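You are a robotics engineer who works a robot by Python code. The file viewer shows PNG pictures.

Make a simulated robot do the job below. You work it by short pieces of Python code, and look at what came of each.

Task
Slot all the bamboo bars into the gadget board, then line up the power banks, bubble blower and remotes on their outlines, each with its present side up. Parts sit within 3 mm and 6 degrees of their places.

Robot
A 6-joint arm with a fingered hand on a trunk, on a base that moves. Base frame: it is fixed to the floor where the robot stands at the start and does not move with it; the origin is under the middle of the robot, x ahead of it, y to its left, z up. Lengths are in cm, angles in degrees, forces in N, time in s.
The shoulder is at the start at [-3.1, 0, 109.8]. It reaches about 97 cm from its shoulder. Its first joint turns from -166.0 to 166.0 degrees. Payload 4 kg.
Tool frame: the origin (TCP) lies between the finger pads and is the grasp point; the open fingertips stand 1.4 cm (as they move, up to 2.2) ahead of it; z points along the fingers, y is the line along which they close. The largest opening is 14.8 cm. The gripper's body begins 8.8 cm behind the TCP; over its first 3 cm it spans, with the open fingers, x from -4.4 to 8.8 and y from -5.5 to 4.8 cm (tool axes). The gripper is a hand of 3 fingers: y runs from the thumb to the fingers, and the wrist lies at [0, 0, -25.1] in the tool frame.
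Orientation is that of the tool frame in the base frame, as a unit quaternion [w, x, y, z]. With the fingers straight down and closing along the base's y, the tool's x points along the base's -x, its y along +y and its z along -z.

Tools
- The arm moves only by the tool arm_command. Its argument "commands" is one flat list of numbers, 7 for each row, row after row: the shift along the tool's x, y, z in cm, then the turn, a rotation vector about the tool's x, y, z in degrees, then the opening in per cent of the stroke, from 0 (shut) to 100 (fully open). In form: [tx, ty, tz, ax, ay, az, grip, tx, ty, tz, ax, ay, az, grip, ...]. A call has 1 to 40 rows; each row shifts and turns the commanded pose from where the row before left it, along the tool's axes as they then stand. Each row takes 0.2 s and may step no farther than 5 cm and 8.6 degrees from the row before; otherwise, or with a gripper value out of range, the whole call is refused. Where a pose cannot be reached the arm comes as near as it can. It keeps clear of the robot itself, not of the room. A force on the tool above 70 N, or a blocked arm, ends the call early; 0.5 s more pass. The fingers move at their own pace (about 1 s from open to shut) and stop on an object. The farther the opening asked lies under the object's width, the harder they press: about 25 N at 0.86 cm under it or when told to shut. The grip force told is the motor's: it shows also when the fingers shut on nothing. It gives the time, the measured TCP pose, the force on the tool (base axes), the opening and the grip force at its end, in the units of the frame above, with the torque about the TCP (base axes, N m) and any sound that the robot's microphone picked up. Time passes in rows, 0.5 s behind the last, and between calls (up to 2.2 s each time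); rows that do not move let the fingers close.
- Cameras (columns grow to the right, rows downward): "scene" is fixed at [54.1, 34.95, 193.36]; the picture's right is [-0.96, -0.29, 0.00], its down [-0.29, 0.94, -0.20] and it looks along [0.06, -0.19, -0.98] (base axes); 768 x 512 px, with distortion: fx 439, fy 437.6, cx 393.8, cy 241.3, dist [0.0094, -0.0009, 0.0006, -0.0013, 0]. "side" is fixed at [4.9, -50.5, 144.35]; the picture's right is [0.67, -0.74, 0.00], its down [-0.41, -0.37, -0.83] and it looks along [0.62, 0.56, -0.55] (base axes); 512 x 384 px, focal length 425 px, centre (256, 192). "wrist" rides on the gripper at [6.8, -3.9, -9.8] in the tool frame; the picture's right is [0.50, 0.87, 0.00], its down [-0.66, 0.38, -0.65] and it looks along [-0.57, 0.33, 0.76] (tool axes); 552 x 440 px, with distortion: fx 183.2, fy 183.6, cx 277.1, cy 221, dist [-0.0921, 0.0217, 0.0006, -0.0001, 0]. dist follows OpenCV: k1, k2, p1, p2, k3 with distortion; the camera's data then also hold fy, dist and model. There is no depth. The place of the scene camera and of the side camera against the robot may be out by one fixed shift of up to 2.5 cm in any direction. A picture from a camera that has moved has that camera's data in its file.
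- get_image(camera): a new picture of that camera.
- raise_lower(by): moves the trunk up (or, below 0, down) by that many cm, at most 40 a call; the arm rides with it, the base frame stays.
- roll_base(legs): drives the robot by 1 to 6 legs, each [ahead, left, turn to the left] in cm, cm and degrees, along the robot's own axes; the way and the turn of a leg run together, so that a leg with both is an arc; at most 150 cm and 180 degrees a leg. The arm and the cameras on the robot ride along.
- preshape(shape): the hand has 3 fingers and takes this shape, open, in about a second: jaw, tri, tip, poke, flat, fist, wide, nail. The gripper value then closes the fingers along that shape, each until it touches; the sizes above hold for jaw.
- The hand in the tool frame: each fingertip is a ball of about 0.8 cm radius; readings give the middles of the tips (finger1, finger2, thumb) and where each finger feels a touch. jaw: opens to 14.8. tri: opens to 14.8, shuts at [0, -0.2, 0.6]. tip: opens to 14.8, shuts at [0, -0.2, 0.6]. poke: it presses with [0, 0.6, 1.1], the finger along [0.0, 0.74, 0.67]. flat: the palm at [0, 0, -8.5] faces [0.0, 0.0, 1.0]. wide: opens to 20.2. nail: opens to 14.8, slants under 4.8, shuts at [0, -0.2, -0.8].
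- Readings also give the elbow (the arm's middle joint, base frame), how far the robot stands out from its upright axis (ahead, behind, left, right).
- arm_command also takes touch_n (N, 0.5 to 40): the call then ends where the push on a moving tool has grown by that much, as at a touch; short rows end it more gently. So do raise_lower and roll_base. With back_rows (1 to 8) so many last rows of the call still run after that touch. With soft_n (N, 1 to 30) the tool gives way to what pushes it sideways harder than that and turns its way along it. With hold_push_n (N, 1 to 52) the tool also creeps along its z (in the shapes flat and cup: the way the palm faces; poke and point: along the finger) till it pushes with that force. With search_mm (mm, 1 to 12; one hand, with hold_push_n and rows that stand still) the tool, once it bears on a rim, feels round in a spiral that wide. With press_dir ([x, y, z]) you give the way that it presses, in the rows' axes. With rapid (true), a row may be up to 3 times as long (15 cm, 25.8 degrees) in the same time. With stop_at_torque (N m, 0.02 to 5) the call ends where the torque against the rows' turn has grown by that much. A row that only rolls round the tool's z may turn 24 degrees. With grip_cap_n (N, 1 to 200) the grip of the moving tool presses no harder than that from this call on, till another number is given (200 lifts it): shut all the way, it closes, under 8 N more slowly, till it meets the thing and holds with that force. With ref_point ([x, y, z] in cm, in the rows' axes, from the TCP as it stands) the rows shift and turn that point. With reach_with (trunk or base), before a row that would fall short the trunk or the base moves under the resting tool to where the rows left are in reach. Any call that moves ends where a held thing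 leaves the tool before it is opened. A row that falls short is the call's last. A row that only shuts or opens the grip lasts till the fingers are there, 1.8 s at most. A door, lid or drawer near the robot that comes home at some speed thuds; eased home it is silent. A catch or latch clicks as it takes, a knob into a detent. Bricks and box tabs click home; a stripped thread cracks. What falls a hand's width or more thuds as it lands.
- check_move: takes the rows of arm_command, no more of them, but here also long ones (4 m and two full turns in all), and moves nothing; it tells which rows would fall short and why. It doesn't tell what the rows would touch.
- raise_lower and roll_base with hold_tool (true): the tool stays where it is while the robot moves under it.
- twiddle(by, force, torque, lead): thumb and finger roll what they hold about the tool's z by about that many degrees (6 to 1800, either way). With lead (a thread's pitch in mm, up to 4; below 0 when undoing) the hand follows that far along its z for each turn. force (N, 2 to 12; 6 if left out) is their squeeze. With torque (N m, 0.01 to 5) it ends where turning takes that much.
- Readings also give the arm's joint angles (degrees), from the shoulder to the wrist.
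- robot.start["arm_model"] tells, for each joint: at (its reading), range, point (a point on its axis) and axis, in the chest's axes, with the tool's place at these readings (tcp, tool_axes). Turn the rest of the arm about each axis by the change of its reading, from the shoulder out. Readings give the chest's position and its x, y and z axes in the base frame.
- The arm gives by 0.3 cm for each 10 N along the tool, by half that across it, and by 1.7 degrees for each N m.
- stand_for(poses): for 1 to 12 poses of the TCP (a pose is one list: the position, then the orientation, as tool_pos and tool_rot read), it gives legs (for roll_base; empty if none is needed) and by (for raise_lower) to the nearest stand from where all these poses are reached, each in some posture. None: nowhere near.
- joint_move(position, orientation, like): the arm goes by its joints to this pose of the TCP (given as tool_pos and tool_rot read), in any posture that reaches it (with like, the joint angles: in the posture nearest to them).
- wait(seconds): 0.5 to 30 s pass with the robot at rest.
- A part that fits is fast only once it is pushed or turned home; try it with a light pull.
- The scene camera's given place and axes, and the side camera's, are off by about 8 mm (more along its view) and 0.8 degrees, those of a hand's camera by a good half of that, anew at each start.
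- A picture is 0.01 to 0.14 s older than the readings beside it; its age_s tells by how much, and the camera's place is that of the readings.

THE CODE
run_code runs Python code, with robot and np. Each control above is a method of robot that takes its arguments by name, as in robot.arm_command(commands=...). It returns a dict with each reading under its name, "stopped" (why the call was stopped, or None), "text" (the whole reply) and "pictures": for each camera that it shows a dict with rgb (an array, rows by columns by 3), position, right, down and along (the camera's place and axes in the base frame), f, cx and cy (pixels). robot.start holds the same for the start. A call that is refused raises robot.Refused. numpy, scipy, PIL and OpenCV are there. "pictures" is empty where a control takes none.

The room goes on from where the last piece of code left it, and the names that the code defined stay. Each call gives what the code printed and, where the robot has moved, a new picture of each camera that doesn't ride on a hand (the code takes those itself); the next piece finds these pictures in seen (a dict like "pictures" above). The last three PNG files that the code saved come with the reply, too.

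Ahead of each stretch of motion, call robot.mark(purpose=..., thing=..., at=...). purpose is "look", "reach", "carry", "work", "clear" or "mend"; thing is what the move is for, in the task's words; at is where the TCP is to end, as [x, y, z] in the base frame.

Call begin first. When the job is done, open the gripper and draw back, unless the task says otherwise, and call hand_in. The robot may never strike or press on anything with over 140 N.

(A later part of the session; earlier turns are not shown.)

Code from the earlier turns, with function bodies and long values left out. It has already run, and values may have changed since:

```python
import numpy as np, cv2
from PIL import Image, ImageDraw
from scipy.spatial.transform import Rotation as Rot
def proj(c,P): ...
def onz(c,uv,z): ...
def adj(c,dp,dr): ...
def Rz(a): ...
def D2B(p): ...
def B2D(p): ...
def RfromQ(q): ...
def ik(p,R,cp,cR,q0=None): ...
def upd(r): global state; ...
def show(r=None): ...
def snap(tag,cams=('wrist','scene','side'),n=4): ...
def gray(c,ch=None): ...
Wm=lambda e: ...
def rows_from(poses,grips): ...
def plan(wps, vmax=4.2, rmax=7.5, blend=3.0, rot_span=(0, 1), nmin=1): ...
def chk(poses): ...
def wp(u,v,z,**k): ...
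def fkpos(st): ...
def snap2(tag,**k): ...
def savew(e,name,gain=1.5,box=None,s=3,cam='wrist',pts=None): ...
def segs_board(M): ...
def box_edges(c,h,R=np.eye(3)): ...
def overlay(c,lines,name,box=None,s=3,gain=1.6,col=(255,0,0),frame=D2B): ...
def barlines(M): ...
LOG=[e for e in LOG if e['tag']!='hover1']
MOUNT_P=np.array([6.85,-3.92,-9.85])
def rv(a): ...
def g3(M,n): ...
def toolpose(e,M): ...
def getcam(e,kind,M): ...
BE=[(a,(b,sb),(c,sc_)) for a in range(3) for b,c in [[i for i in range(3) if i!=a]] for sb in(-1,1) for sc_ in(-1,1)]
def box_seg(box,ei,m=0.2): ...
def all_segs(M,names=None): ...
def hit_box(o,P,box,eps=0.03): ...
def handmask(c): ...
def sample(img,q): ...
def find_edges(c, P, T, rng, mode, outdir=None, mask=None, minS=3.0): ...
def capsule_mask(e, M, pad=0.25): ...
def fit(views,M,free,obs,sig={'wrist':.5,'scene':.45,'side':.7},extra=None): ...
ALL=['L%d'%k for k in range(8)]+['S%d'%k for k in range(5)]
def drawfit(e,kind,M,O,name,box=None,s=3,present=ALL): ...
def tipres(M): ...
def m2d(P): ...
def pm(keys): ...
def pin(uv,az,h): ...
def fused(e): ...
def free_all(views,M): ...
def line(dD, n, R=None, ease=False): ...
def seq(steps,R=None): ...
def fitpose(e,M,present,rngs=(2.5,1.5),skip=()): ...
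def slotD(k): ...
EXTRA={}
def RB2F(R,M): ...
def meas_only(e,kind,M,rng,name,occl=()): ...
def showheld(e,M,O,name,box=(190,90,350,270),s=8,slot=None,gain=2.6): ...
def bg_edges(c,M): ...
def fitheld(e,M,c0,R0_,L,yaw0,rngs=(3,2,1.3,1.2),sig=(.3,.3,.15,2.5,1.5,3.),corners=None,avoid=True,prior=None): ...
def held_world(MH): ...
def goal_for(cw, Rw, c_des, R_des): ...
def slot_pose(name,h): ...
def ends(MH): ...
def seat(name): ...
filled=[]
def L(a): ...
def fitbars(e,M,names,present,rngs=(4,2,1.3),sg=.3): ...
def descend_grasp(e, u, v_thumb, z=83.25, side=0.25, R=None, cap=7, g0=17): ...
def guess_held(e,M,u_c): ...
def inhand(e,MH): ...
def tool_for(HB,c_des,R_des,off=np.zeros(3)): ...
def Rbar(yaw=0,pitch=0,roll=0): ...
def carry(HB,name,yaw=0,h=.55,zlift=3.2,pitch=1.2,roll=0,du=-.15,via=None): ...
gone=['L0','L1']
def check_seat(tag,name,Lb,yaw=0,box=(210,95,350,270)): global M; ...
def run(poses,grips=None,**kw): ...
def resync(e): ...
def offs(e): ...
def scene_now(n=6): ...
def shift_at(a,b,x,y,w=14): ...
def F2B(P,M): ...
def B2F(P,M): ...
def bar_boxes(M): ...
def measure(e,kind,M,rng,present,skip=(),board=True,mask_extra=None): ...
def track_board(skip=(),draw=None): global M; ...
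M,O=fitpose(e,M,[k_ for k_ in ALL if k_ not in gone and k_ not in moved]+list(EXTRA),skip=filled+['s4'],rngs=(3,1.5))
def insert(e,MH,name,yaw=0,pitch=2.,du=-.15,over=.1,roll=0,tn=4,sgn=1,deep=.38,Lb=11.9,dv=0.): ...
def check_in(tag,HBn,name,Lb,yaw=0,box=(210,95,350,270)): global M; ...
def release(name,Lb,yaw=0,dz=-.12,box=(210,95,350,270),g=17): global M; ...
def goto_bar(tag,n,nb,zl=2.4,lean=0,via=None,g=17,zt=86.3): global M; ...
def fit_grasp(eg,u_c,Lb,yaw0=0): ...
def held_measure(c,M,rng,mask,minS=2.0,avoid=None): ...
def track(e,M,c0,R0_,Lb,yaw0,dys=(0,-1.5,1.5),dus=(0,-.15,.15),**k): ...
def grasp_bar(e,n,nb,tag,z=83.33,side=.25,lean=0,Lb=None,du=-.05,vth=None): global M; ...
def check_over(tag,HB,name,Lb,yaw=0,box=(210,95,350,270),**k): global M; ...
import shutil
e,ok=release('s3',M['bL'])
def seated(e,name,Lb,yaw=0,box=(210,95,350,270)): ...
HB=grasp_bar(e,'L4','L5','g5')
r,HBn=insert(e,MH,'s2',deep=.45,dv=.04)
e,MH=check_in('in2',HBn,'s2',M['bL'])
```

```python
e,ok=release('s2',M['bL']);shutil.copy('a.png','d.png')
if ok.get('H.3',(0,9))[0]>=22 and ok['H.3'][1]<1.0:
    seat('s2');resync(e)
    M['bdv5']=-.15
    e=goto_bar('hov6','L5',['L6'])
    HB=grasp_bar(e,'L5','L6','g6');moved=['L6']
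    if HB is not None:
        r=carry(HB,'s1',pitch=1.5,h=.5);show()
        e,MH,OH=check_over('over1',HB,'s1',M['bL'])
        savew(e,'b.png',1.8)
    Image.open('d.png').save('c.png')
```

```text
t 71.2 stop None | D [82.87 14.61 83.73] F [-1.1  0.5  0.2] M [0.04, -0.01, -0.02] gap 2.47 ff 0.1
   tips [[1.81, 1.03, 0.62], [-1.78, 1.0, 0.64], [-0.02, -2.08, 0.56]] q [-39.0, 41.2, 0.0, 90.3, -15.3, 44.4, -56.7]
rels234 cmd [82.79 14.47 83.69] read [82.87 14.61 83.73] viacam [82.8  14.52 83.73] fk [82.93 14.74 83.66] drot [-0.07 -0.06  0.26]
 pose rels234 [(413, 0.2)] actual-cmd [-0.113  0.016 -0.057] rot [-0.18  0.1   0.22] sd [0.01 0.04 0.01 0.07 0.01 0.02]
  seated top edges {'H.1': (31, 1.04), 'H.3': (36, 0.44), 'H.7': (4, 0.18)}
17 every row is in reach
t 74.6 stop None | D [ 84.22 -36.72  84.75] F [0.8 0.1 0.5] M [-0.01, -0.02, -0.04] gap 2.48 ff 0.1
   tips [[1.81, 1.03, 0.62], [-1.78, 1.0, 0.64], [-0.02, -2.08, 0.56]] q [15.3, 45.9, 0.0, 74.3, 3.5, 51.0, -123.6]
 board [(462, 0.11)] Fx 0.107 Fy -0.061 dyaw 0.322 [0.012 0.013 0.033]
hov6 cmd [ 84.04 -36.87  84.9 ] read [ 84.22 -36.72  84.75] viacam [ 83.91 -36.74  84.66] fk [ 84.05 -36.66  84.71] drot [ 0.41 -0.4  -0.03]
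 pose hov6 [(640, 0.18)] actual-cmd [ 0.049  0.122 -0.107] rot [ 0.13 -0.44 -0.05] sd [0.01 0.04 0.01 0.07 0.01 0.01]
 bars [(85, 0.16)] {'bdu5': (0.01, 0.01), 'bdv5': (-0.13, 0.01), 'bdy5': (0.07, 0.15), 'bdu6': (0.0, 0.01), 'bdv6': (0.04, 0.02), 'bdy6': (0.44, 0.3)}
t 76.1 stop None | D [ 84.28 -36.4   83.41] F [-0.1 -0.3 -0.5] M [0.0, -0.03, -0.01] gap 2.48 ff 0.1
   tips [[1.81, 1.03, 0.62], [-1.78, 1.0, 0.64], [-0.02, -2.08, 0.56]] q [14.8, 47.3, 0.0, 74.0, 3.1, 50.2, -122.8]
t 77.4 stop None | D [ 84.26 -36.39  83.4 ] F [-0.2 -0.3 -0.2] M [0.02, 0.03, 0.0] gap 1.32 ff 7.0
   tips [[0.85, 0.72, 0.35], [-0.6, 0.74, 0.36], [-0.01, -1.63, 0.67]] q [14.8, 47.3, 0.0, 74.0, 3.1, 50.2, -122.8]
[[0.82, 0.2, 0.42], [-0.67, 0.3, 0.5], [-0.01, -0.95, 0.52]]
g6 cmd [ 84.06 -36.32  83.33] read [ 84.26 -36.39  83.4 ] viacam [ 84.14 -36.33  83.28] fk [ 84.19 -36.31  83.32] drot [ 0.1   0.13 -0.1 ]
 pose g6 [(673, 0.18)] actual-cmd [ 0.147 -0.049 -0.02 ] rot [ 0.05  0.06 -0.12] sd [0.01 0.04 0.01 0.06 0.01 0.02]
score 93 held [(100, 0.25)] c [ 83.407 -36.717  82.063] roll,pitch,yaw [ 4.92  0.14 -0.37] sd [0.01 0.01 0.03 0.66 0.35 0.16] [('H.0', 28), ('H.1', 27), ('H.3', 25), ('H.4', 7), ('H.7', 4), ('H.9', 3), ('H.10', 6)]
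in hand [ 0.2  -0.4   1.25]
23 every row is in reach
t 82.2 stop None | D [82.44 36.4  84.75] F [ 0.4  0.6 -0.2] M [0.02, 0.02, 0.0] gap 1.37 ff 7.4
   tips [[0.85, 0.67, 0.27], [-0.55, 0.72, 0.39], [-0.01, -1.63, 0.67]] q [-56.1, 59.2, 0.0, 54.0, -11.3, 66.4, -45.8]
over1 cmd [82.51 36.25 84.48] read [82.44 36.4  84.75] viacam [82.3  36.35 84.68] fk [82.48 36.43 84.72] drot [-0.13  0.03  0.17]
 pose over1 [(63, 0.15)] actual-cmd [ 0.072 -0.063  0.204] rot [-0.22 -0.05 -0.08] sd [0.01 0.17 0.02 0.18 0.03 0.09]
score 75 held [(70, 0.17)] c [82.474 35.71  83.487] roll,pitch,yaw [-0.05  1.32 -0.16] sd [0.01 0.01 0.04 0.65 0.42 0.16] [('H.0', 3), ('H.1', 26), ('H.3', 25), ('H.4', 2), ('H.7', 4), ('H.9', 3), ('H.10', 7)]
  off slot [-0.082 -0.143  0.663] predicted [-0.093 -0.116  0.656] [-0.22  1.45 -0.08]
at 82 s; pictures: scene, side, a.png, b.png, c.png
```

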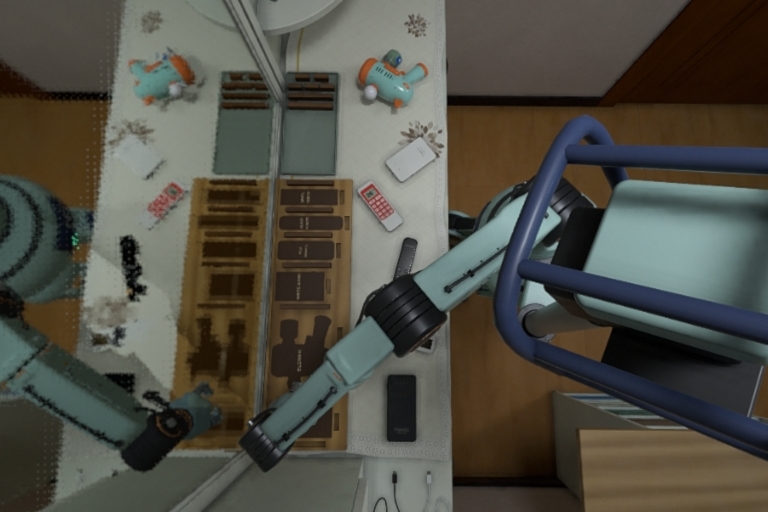

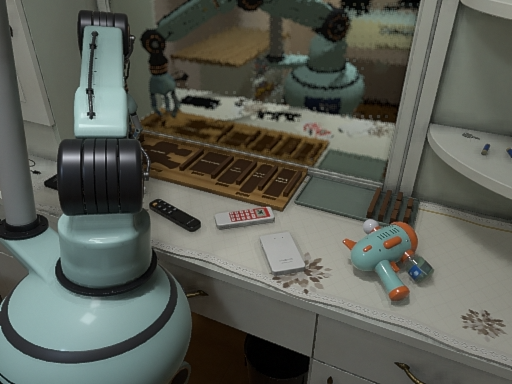

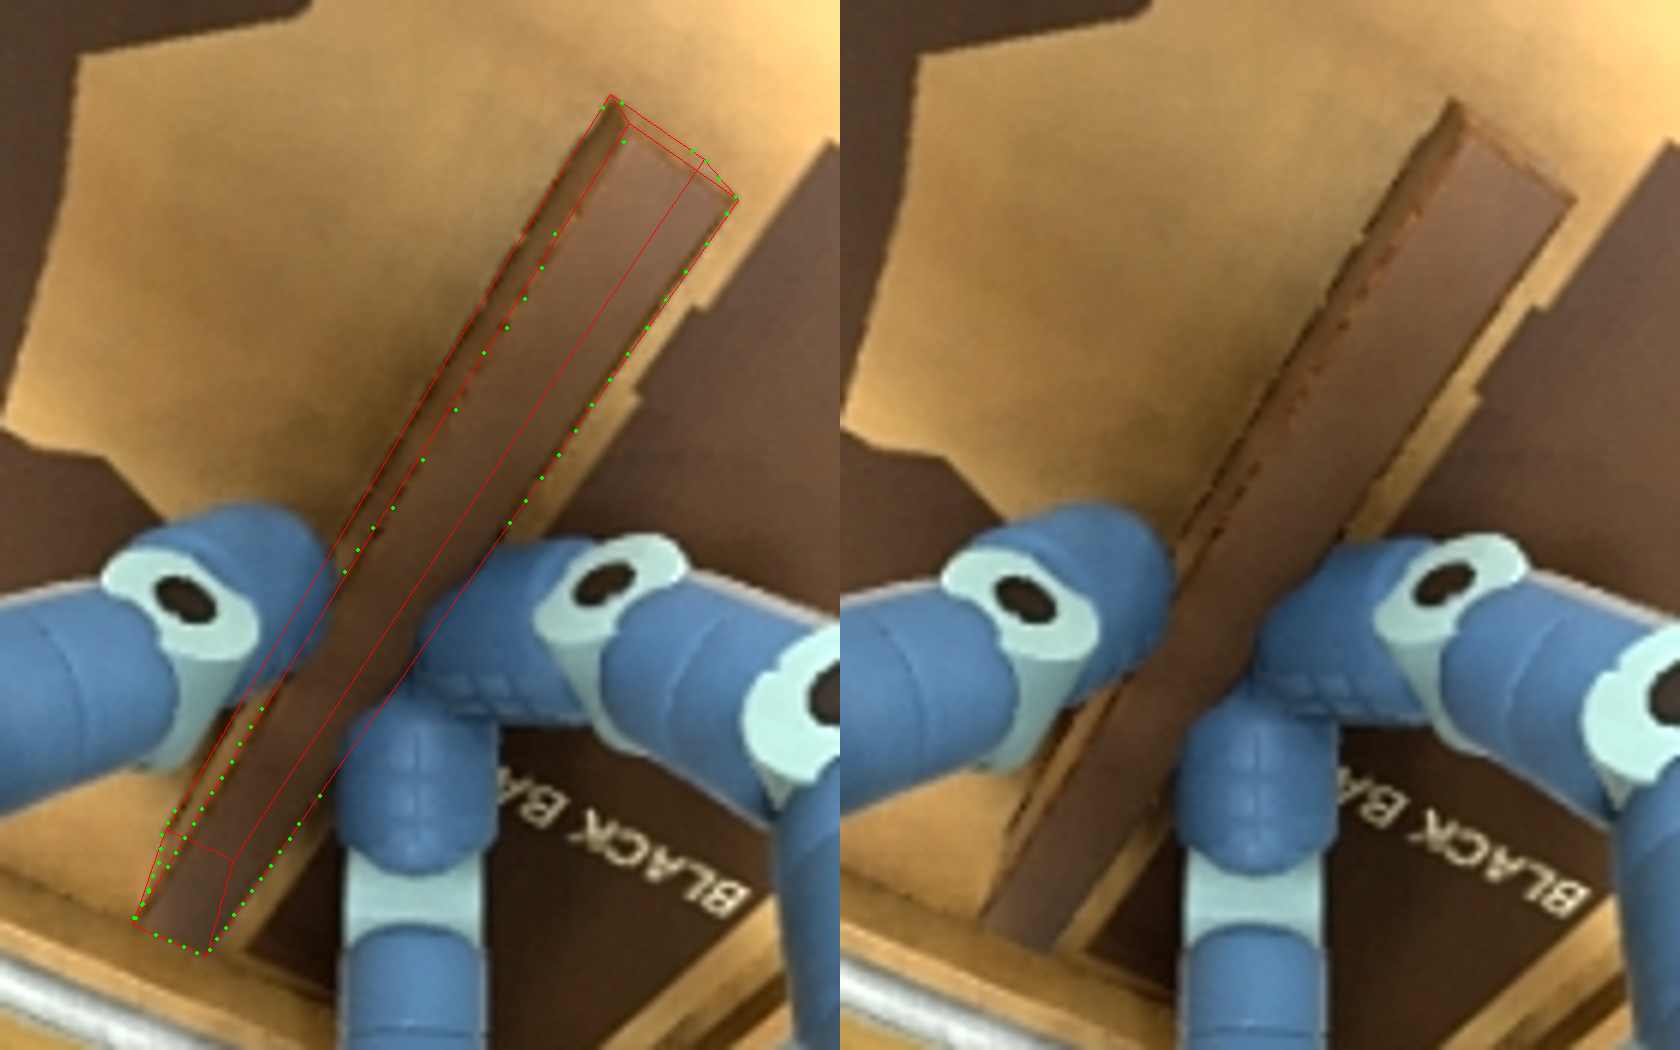

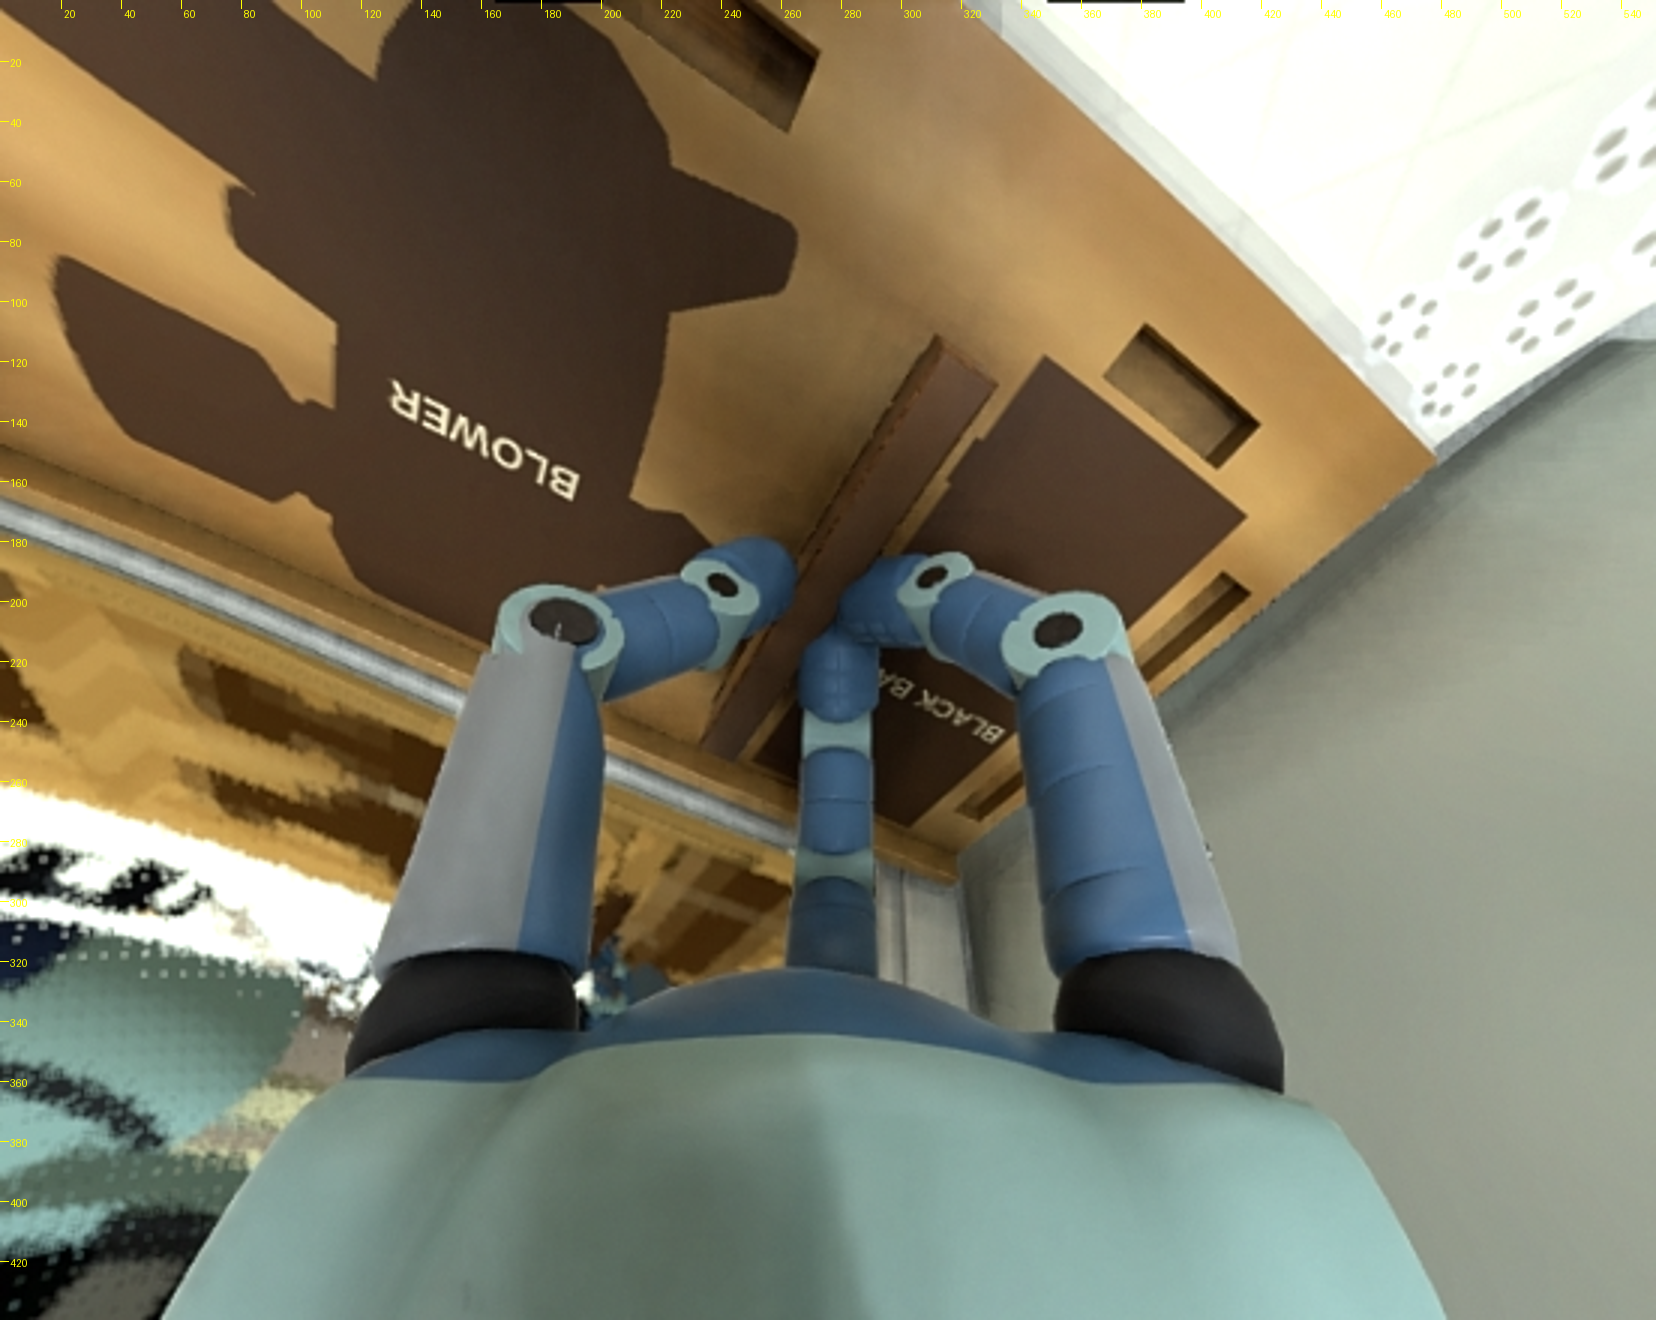

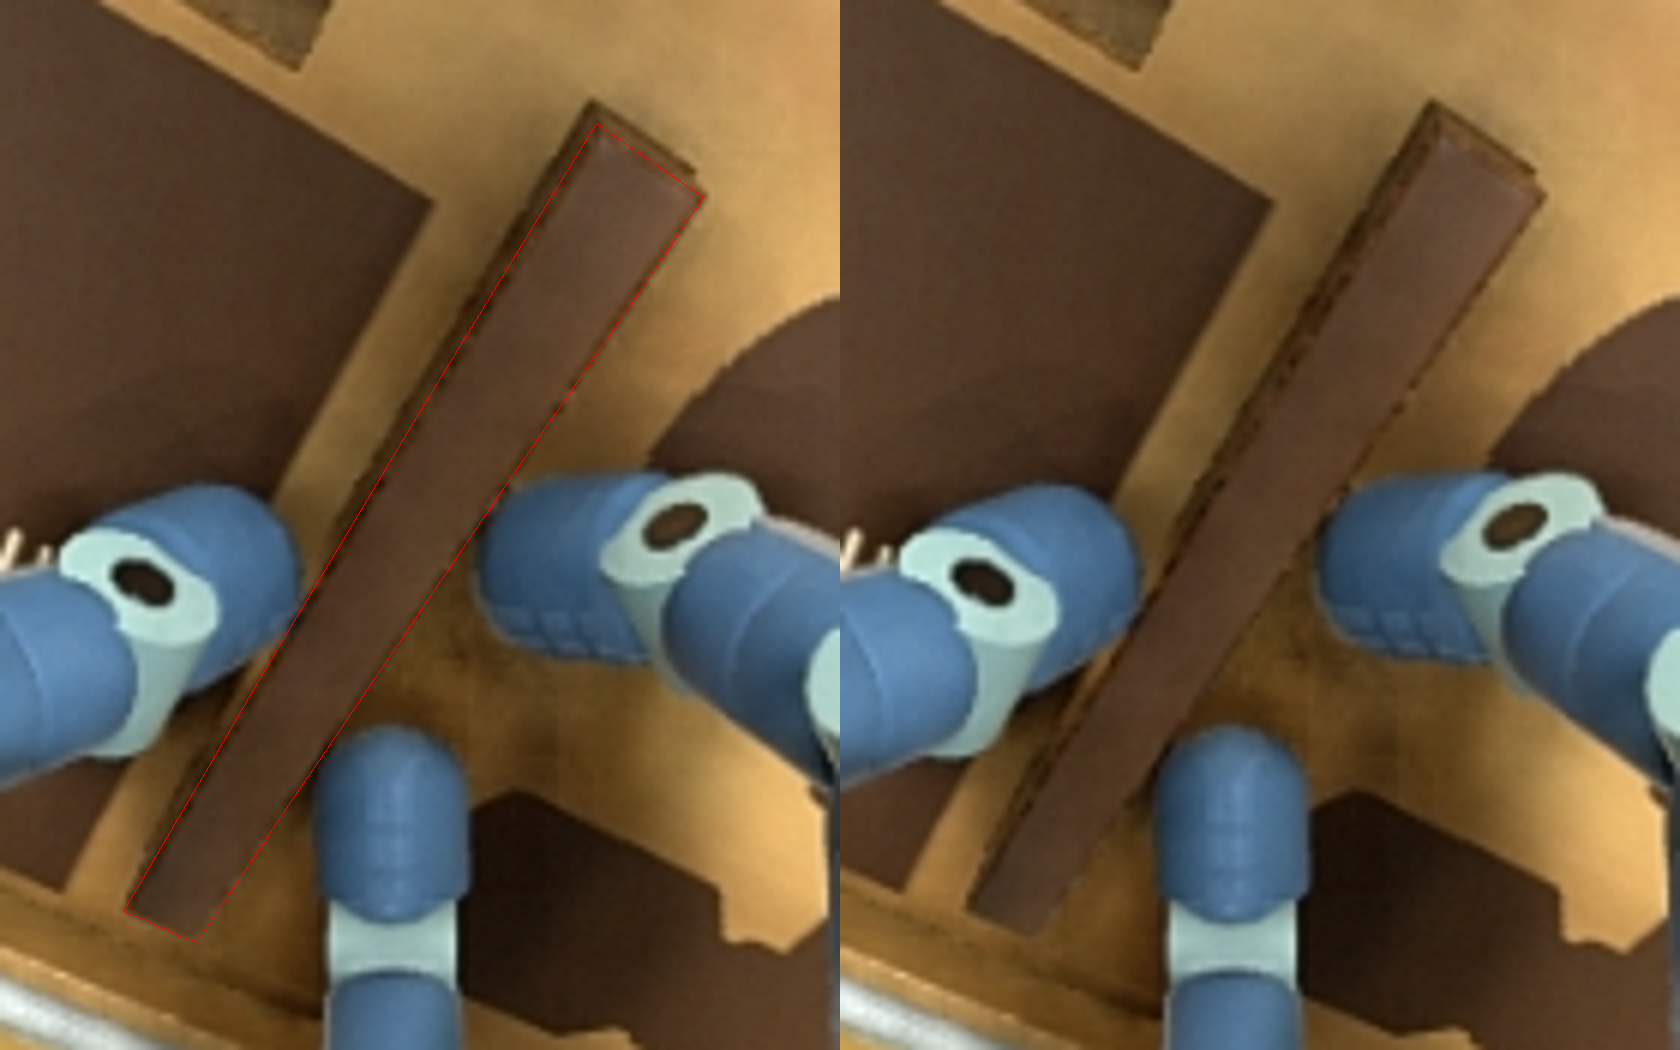

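```python
O=measure(e,'wrist',M,3,[],skip=filled);print([(o[0],len(o[1])) for o in O])
c=getcam(e,'wrist',M)
overlay(c,[(s[1],s[2]) for s in segs_board(M) if s[0][:2] in('s0','s1','o0','f0','f1')],'a.png',(180,0,480,300),5,gain=1.8,frame=lambda P:F2B(P,M))
```

```text
[('o0L', 10), ('o0R', 13), ('o0F', 2), ('s0L', 8), ('s0R', 9), ('s1R', 14), ('s1F', 4), ('f0L', 6), ('f0B', 4), ('f1L', 4), ('f1R', 4), ('f1B', 6)]
at 82 s; pictures: a.png
```

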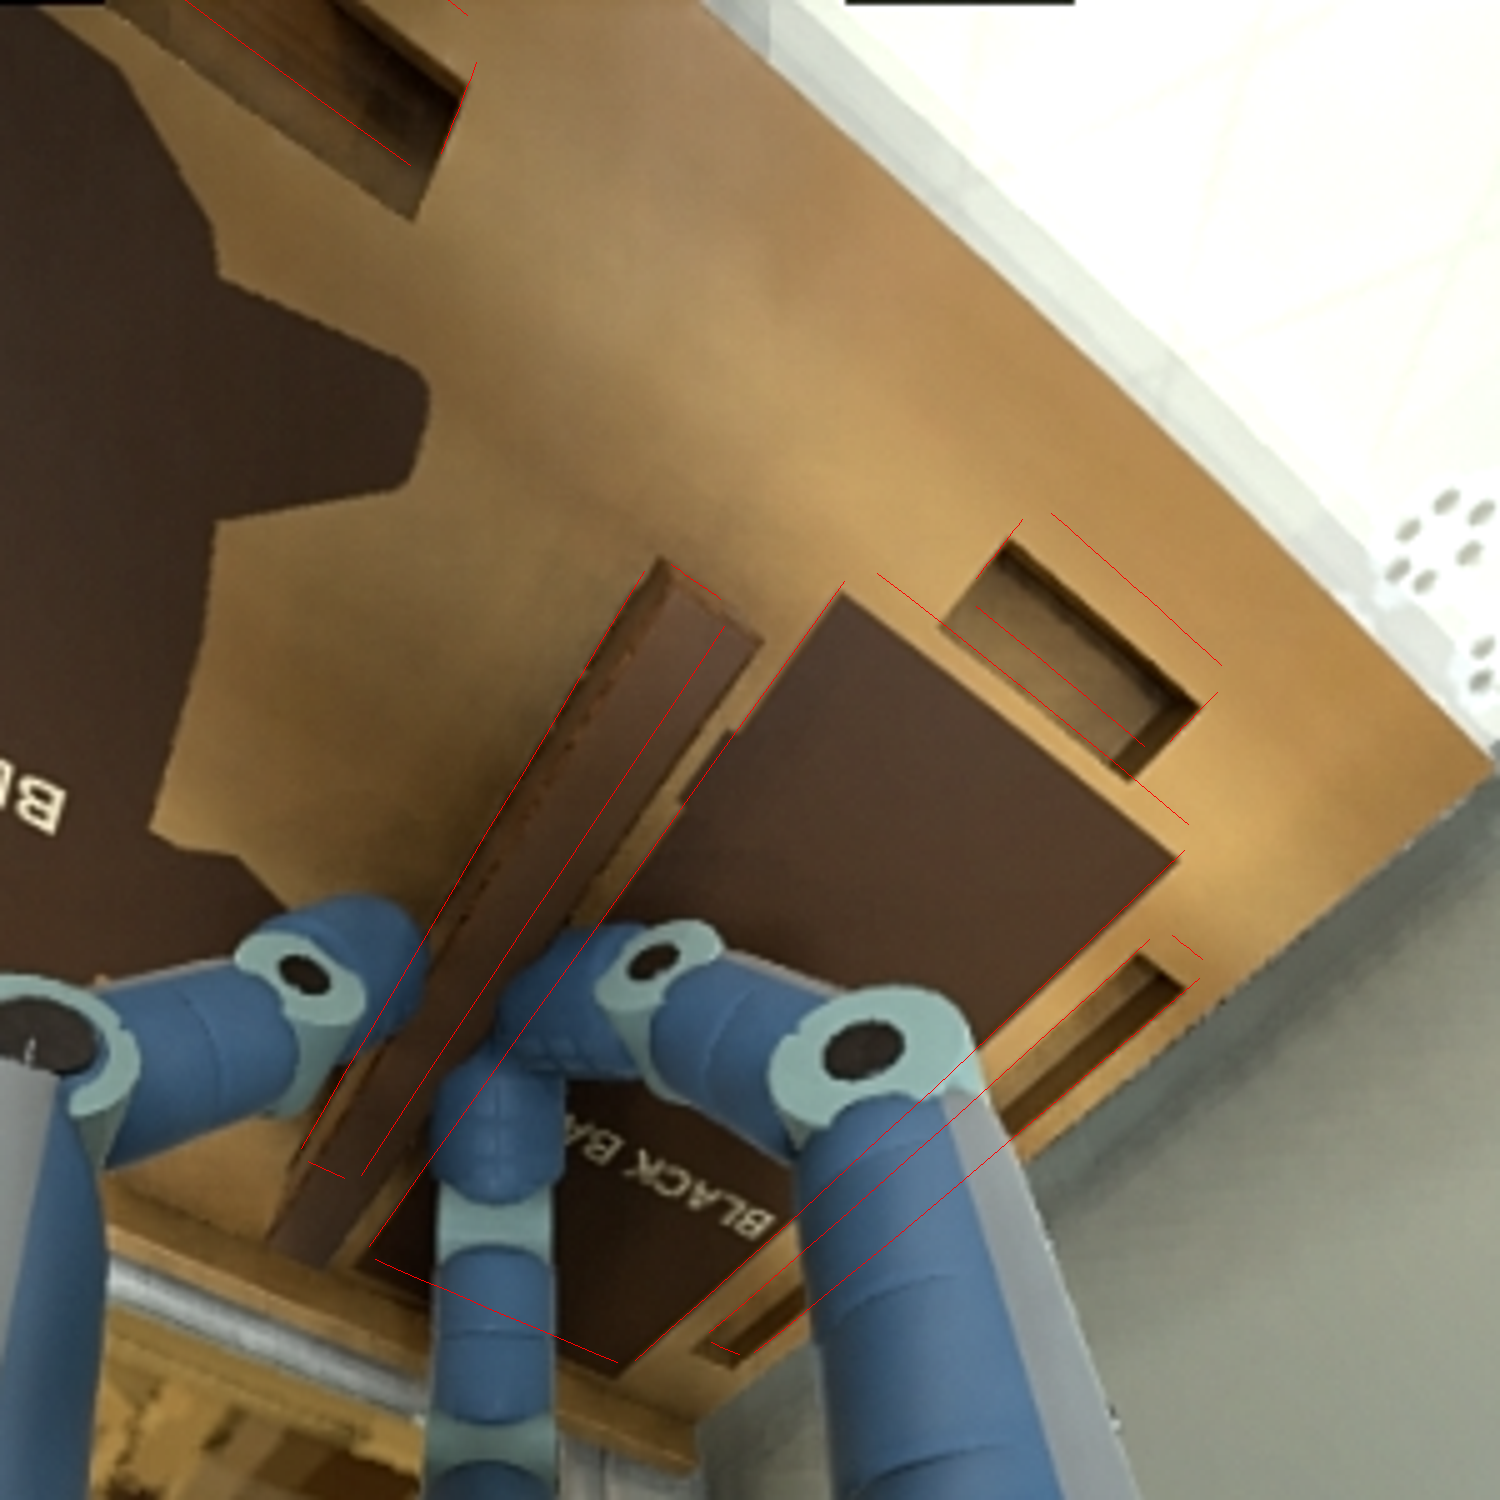

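```python
def fitpose(e,M,present,rngs=(2.5,1.5),skip=(),init=None,sp=.15):
    t=e['tag'];dp,dr=fused(e);F={};M=dict(M)
    if init is not None: dp=dp+D2B(init)
    for i,a in enumerate('xyz'):
        F[t+'_p'+a]=(dp[i],sp);F[t+'_r'+a]=(dr[i],.25);M[t+'_p'+a]=dp[i];M[t+'_r'+a]=dr[i]
    for rng in rngs:
        O=measure(e,'wrist',M,rng,present,skip);M,st,s_=fit([(e,'wrist')],M,F,[O])
    print(' pose',t,st,'actual-cmd',np.round(B2D(g3(M,t+'_p')),3),'rot',np.round(B2D(g3(M,t+'_r')),2),'sd',np.round([s_[k] for k in F],2))
    return M,O
M,O=fitpose(e,M,[],skip=filled+['s1'],init=[-.55,0,0],rngs=(4,2.5,1.5))
byTag={x_['tag']:x_ for x_ in LOG}
for t in ['hover1b','hover1d','over6','hov2','over5','over4b','hov4','over3','in3','hov5','over2','in2','hov6','over1']:
    x_=byTag[t];pa_,Ra_=toolpose(x_,M);st=x_['state'];pr=(np.array(st['tool_pos'])+np.array(x_['wrist']['position'])-x_['cmd']['R']@MOUNT_P)/2
    print(t,np.round(B2D(pa_),1),'picture-reading',np.round(B2D(pa_-pr),2),np.round(B2D(np.degrees(Rot.from_matrix(Ra_@RfromQ(st['tool_rot']).T).as_rotvec())),2))
```

```text
pose over1 [(136, 0.18)] actual-cmd [-0.382 -0.044  0.173] rot [-0.15  0.13  0.12] sd [0.01 0.16 0.02 0.12 0.02 0.05]
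hover1b [ 83.2 -22.3  88.5] picture-reading [-0.03 -0.02  0.03] [-0.02  0.07  0.06]
hover1d [ 84.1 -23.2  84.9] picture-reading [-0.01 -0.01 -0.04] [-0.05  0.15 -0.03]
over6 [ 82.6 -18.6  85.1] picture-reading [-0.06 -0.   -0.05] [-0.05  0.18  0.05]
hov2 [ 83.9 -25.5  85.1] picture-reading [-0.04 -0.11  0.15] [0.03 0.   0.07]
over5 [ 82.4 -10.4  84.3] picture-reading [-0.14 -0.23  0.13] [ 0.04 -0.06  0.03]
over4b [82.6 -3.7 84.4] picture-reading [-0.05 -0.09  0.09] [-0.03 -0.   -0.18]
hov4 [ 84.  -31.1  85.1] picture-reading [ 0.   -0.02  0.05] [-0.07  0.21 -0.  ]
over3 [82.6  3.8 84.9] picture-reading [-0.11 -0.2  -0.01] [-0.11  0.12 -0.03]
in3 [82.9  3.9 83.8] picture-reading [-0.12 -0.13  0.07] [ 0.07  0.17 -0.07]
hov5 [ 84.3 -34.   85.2] picture-reading [0.01 0.03 0.06] [ 0.03  0.02 -0.04]
over2 [82.5 14.3 84.8] picture-reading [-0.18 -0.07 -0.01] [ 0.02  0.33 -0.02]
in2 [82.8 14.5 83.6] picture-reading [-0.1  -0.14  0.06] [-0.07  0.15 -0.09]
hov6 [ 84.1 -36.8  84.8] picture-reading [-0.   -0.03  0.11] [-0.15  0.06 -0.02]
over1 [82.1 36.2 84.6] picture-reading [-0.27 -0.18 -0.04] [-0.03  0.06 -0.05]
at 82 s; pictures: none, as the robot has not moved
```

```python
_gc=getcam
def getcam(e,kind,M):
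    if kind!='wrist' and 'camkey' in e: n=e['camkey'];return adj(e[kind],g3(M,n+'p'),g3(M,n+'r'))
    return _gc(e,kind,M)
E0={'tag':'start','camkey':'s0','scene':LOG[0]['scene']}
for a in 'xyz': M['s0p'+a]=M['scp'+a];M['s0r'+a]=M['scr'+a]
for rng in (2,1.5):
    O0=measure(E0,'scene',M,rng,[]);M,st,s_=fit([(E0,'scene')],M,{k+a:(None,s) for k,s in(('s0p',1),('s0r',.6)) for a in 'xyz'},[O0]);print(st)
BV=[('over4b',['s6','s5','s4']),('over3',['s6','s5','s4','s3']),('over2',['s6','s5','s4','s3','s2']),('in2',['s6','s5','s4','s3','s2']),('over1',['s6','s5','s4','s3','s2','s1'])]
def refine_board(BV,mount=False):
    global M
    vs=[(E0,'scene')]+[(byTag[t],'wrist') for t,sk in BV]
    F={k:(None,.15) for k in M if k[:2] in('sv','fu','fv','ou','ol','or') and k[2:].isdigit()}
    F.update({'su':(None,.03),'oback':(None,.1),'sv5':(None,.01),'sw':(None,.03),'sL':(None,.05),'sS':(None,.05)})
    for a in 'xyz':
        F['s0p'+a]=(None,1);F['s0r'+a]=(None,.6)
        for t,sk in BV: F[t+'_p'+a]=(None,.15);F[t+'_r'+a]=(None,.2)
    old=dict(M)
    for rng in (1.5,1.2):
        ob=[measure(E0,'scene',M,rng,[])]+[measure(byTag[t],'wrist',M,rng,[],skip=sk) for t,sk in BV]
        M,st,s_=fit(vs,M,F,ob);print(st)
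    print({k:(round(float(M[k]),2),round(float(M[k]-old[k]),2),round(float(s_[k]),2)) for k in F if '_' not in k and k[:2]!='s0'})
    for n_ in list(filled): filled.remove(n_);seat(n_)
refine_board(BV)
pa,Ra=toolpose(e,M)
MH,OH=track(e,M,B2F(pa+Ra@HB[0],M),RB2F(Ra@HB[1],M),M['bL'],0,sig=(.15,.1,.05,1.,.7,2.),rngs=(1.6,1.2,1.0),dys=(0,-1.2,1.2),dus=(0,-.08,.08))
print(g3(MH,'H')-B2F(slot_pose('s1',0),M))
overlay(getcam(e,'wrist',M),[(s[1],s[2]) for s in segs_board(M) if s[0][:2] in('s0','s1','o0','f0','f1')],'a.png',(180,0,480,300),5,gain=1.8,frame=lambda P:F2B(P,M))
```

```text
[(659, 0.12)]
[(659, 0.13)]
[(659, 0.13), (445, 0.1), (488, 0.1), (384, 0.11), (343, 0.1), (136, 0.08)]
[(659, 0.14), (445, 0.1), (488, 0.1), (394, 0.1), (351, 0.11), (137, 0.07)]
{'sv0': (45.8, -0.02, 0.06), 'sv1': (35.81, -0.04, 0.05), 'sv2': (13.86, 0.02, 0.03), 'sv3': (3.48, 0.0, 0.03), 'sv4': (-4.3, 0.02, 0.05), 'sv5': (-10.9, -0.0, 0.01), 'sv6': (-18.16, 0.01, 0.06), 'fu0': (74.02, -0.0, 0.03), 'fv0': (24.85, -0.05, 0.04), 'fu1': (74.18, 0.0, 0.03), 'fv1': (40.82, -0.04, 0.05), 'fu2': (77.18, 0.01, 0.02), 'fv2': (8.7, 0.04, 0.03), 'fu3': (74.89, 0.01, 0.03), 'fv3': (-0.39, 0.06, 0.03), 'fu4': (72.9, 0.01, 0.03), 'fv4': (-7.56, 0.03, 0.03), 'fu5': (74.41, 0.02, 0.05), 'fv5': (-14.54, -0.01, 0.07), 'ou0': (75.16, -0.06, 0.03), 'ol0': (44.4, 0.04, 0.06), 'or0': (37.49, 0.0, 0.05), 'ou1': (78.18, -0.01, 0.03), 'ol1': (12.43, -0.01, 0.03), 'or1': (5.13, -0.0, 0.03), 'ou2': (75.87, -0.01, 0.03), 'ol2': (2.11, 0.01, 0.03), 'or2': (-2.9, -0.02, 0.03), 'ou3': (73.9, -0.0, 0.03), 'ol3': (-5.67, 0.01, 0.03), 'or3': (-9.49, -0.01, 0.03), 'ou4': (75.41, 0.0, 0.03), 'ol4': (-12.31, 0.01, 0.04), 'or4': (-16.7, 0.01, 0.04), 'su': (82.56, 0.0, 0.02), 'oback': (90.35, -0.01, 0.03), 'sw': (1.3, 0.0, 0.01), 'sL':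 (12.06, 0.03, 0.02), 'sS': (3.88, 0.01, 0.01)}
score 84 held [(70, 0.12)] c [82.007 35.712 83.487] roll,pitch,yaw [0.39 1.57 0.21] sd [0.01 0.01 0.04 0.61 0.42 0.15] [('H.0', 2), ('H.1', 22), ('H.3', 25), ('H.4', 7), ('H.7', 4), ('H.9', 3), ('H.10', 7)]
[-0.55073338 -0.09614096  0.66286756]
at 82 s; pictures: a.png
```

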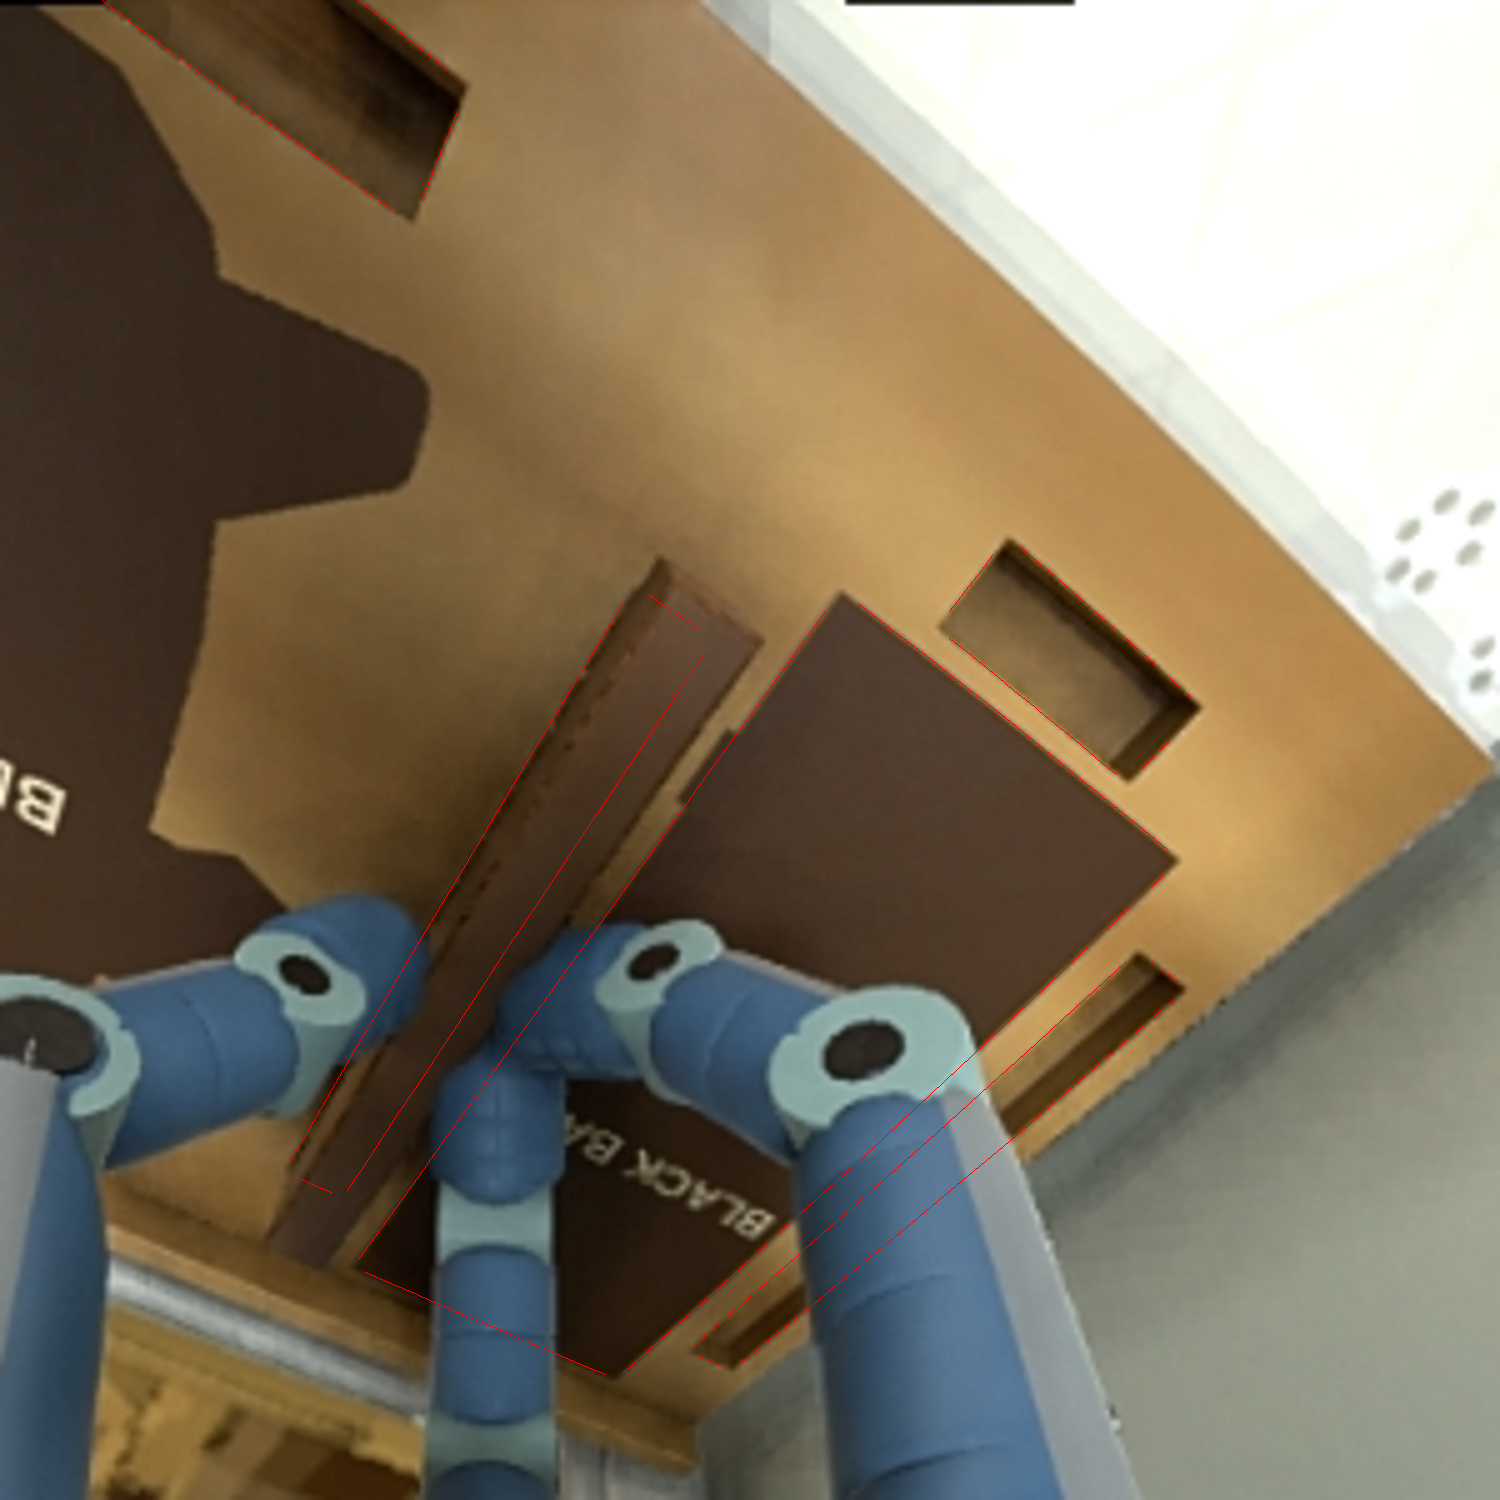

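```python
def insert(e,MH,name,yaw=0,pitch=2.,du=-.15,over=.1,roll=0,tn=4,sgn=1,deep=.45,Lb=11.9,dv=0.,lead=1):
    resync(e);HBn=inhand(e,MH);ax=Rbar(yaw)[:,0]*sgn;ay=Rbar(yaw)[:,1]
    def P(h,d,pt): return tool_for(HBn,slot_pose(name,h)+ax*d+ay*dv,Rbar(yaw,pt*sgn,roll))
    k=Lb/2*np.radians(pitch);h0=k+.2
    ps=[P(h0+.05+.04*i,du,pitch) for i in range(lead)][::-1]+[P(h0,du,pitch),P(k,du,pitch),P(0.0,du,pitch),P(-k+.05,du+.04,pitch),P(-k+.05,over*.5,pitch),P(-k+.03,over,pitch),P(-k-.08,over,pitch*.8),P(-deep,over*.5,pitch*.4)]
    robot.mark(purpose='carry',thing='bamboo bar',at=L(ps[-1][0]))
    r=run(ps,0,touch_n=tn);show();print(r.get('touch'));return r,HBn
eo1=e
r,HBn=insert(e,MH,'s1',dv=.02,lead=2)
def check_in(tag,HBn,name,Lb,yaw=0,box=(210,95,350,270)):
    global M
    e=snap2(tag,cams=('wrist','side'));byTag[tag]=e
    M,O=fitpose(e,M,[k_ for k_ in ALL if k_ not in gone and k_ not in moved]+list(EXTRA),skip=filled+[name],rngs=(4,2.5,1.5),init=-B2D(fused(e)[0]))
    pa,Ra=toolpose(e,M)
    MH,OH=track(e,M,B2F(pa+Ra@HBn[0],M),RB2F(Ra@HBn[1],M),Lb,yaw,sig=(.1,.1,.07,1.5,1.2,2.),rngs=(1.5,1.2,1.0),dys=(0,-1.,1.),dus=(0,),avoid=True)
    c,h,R=bar_boxes(MH)['H'];sp=B2F(slot_pose(name,0),M)-[0,0,M['bh']/2]
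    for s in(-1,1): print('  end',s,np.round((c+R@(h*[s,0,-1])-sp)@Rz(yaw)-[s*Lb/2,0,0],3))
    showheld(e,MH,OH,'a.png',s=6,box=box);return e,MH
e,MH=check_in('in1',HBn,'s1',M['bL'])
c=getcam(eo1,'wrist',M)
for zt_ in (80.4,80.6,80.8): print(zt_,np.round(B2F(onz(c,np.array([[1445,462],[1520,400],[1603,340]])/3-.5,zt_),M),2))
savew(eo1,'b.png',2.0,(440,90,552,200),9)
```

```text
STOPPED: stopped in row 10: the force on the tool changed by as much as was asked; the commanded po
t 84.8 stop stopped in row 10: the force on the tool changed by as much as was asked; the commanded pose now lies on the row's line, as far along as the tool got | D [83.06 36.5  83.71] F [-0.3  0.4  0.9] M [0.0, 0.0, 0.01] gap 1.39 ff 7.0
   tips [[0.85, 0.67, 0.27], [-0.55, 0.72, 0.39], [-0.01, -1.63, 0.67]] q [-55.8, 61.7, 0.0, 50.7, -11.4, 67.7, -46.2]
[[0.63, 0.39, 0.49], [-0.55, 0.26, 0.51], [-0.04, -0.99, 0.61]]
in1 cmd [82.82 36.31 83.81] read [83.06 36.5  83.71] viacam [82.89 36.44 83.69] fk [83.03 36.5  83.6 ] drot [0.04 0.   0.1 ]
 pose in1 [(135, 0.08)] actual-cmd [-0.111 -0.027 -0.181] rot [-0.08  0.12  0.16] sd [0.01 0.14 0.01 0.11 0.02 0.06]
score 72 held [(67, 0.17)] c [82.593 35.838 82.426] roll,pitch,yaw [0.5  2.57 0.06] sd [0.02 0.02 0.05 1.14 0.58 0.19] [('H.1', 30), ('H.3', 25), ('H.4', 1), ('H.7', 4), ('H.9', 2), ('H.10', 5)]
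  end -1 [-0.005  0.032 -0.13 ]
  end 1 [-0.017  0.046 -0.663]
80.4 [[71.22 48.71 80.4 ]
 [69.51 48.62 80.4 ]
 [68.12 48.65 80.4 ]]
80.6 [[71.28 48.5  80.6 ]
 [69.6  48.42 80.6 ]
 [68.22 48.44 80.6 ]]
80.8 [[71.34 48.3  80.8 ]
 [69.68 48.21 80.8 ]
 [68.32 48.24 80.8 ]]
at 85 s; pictures: scene, side, a.png, b.png
```

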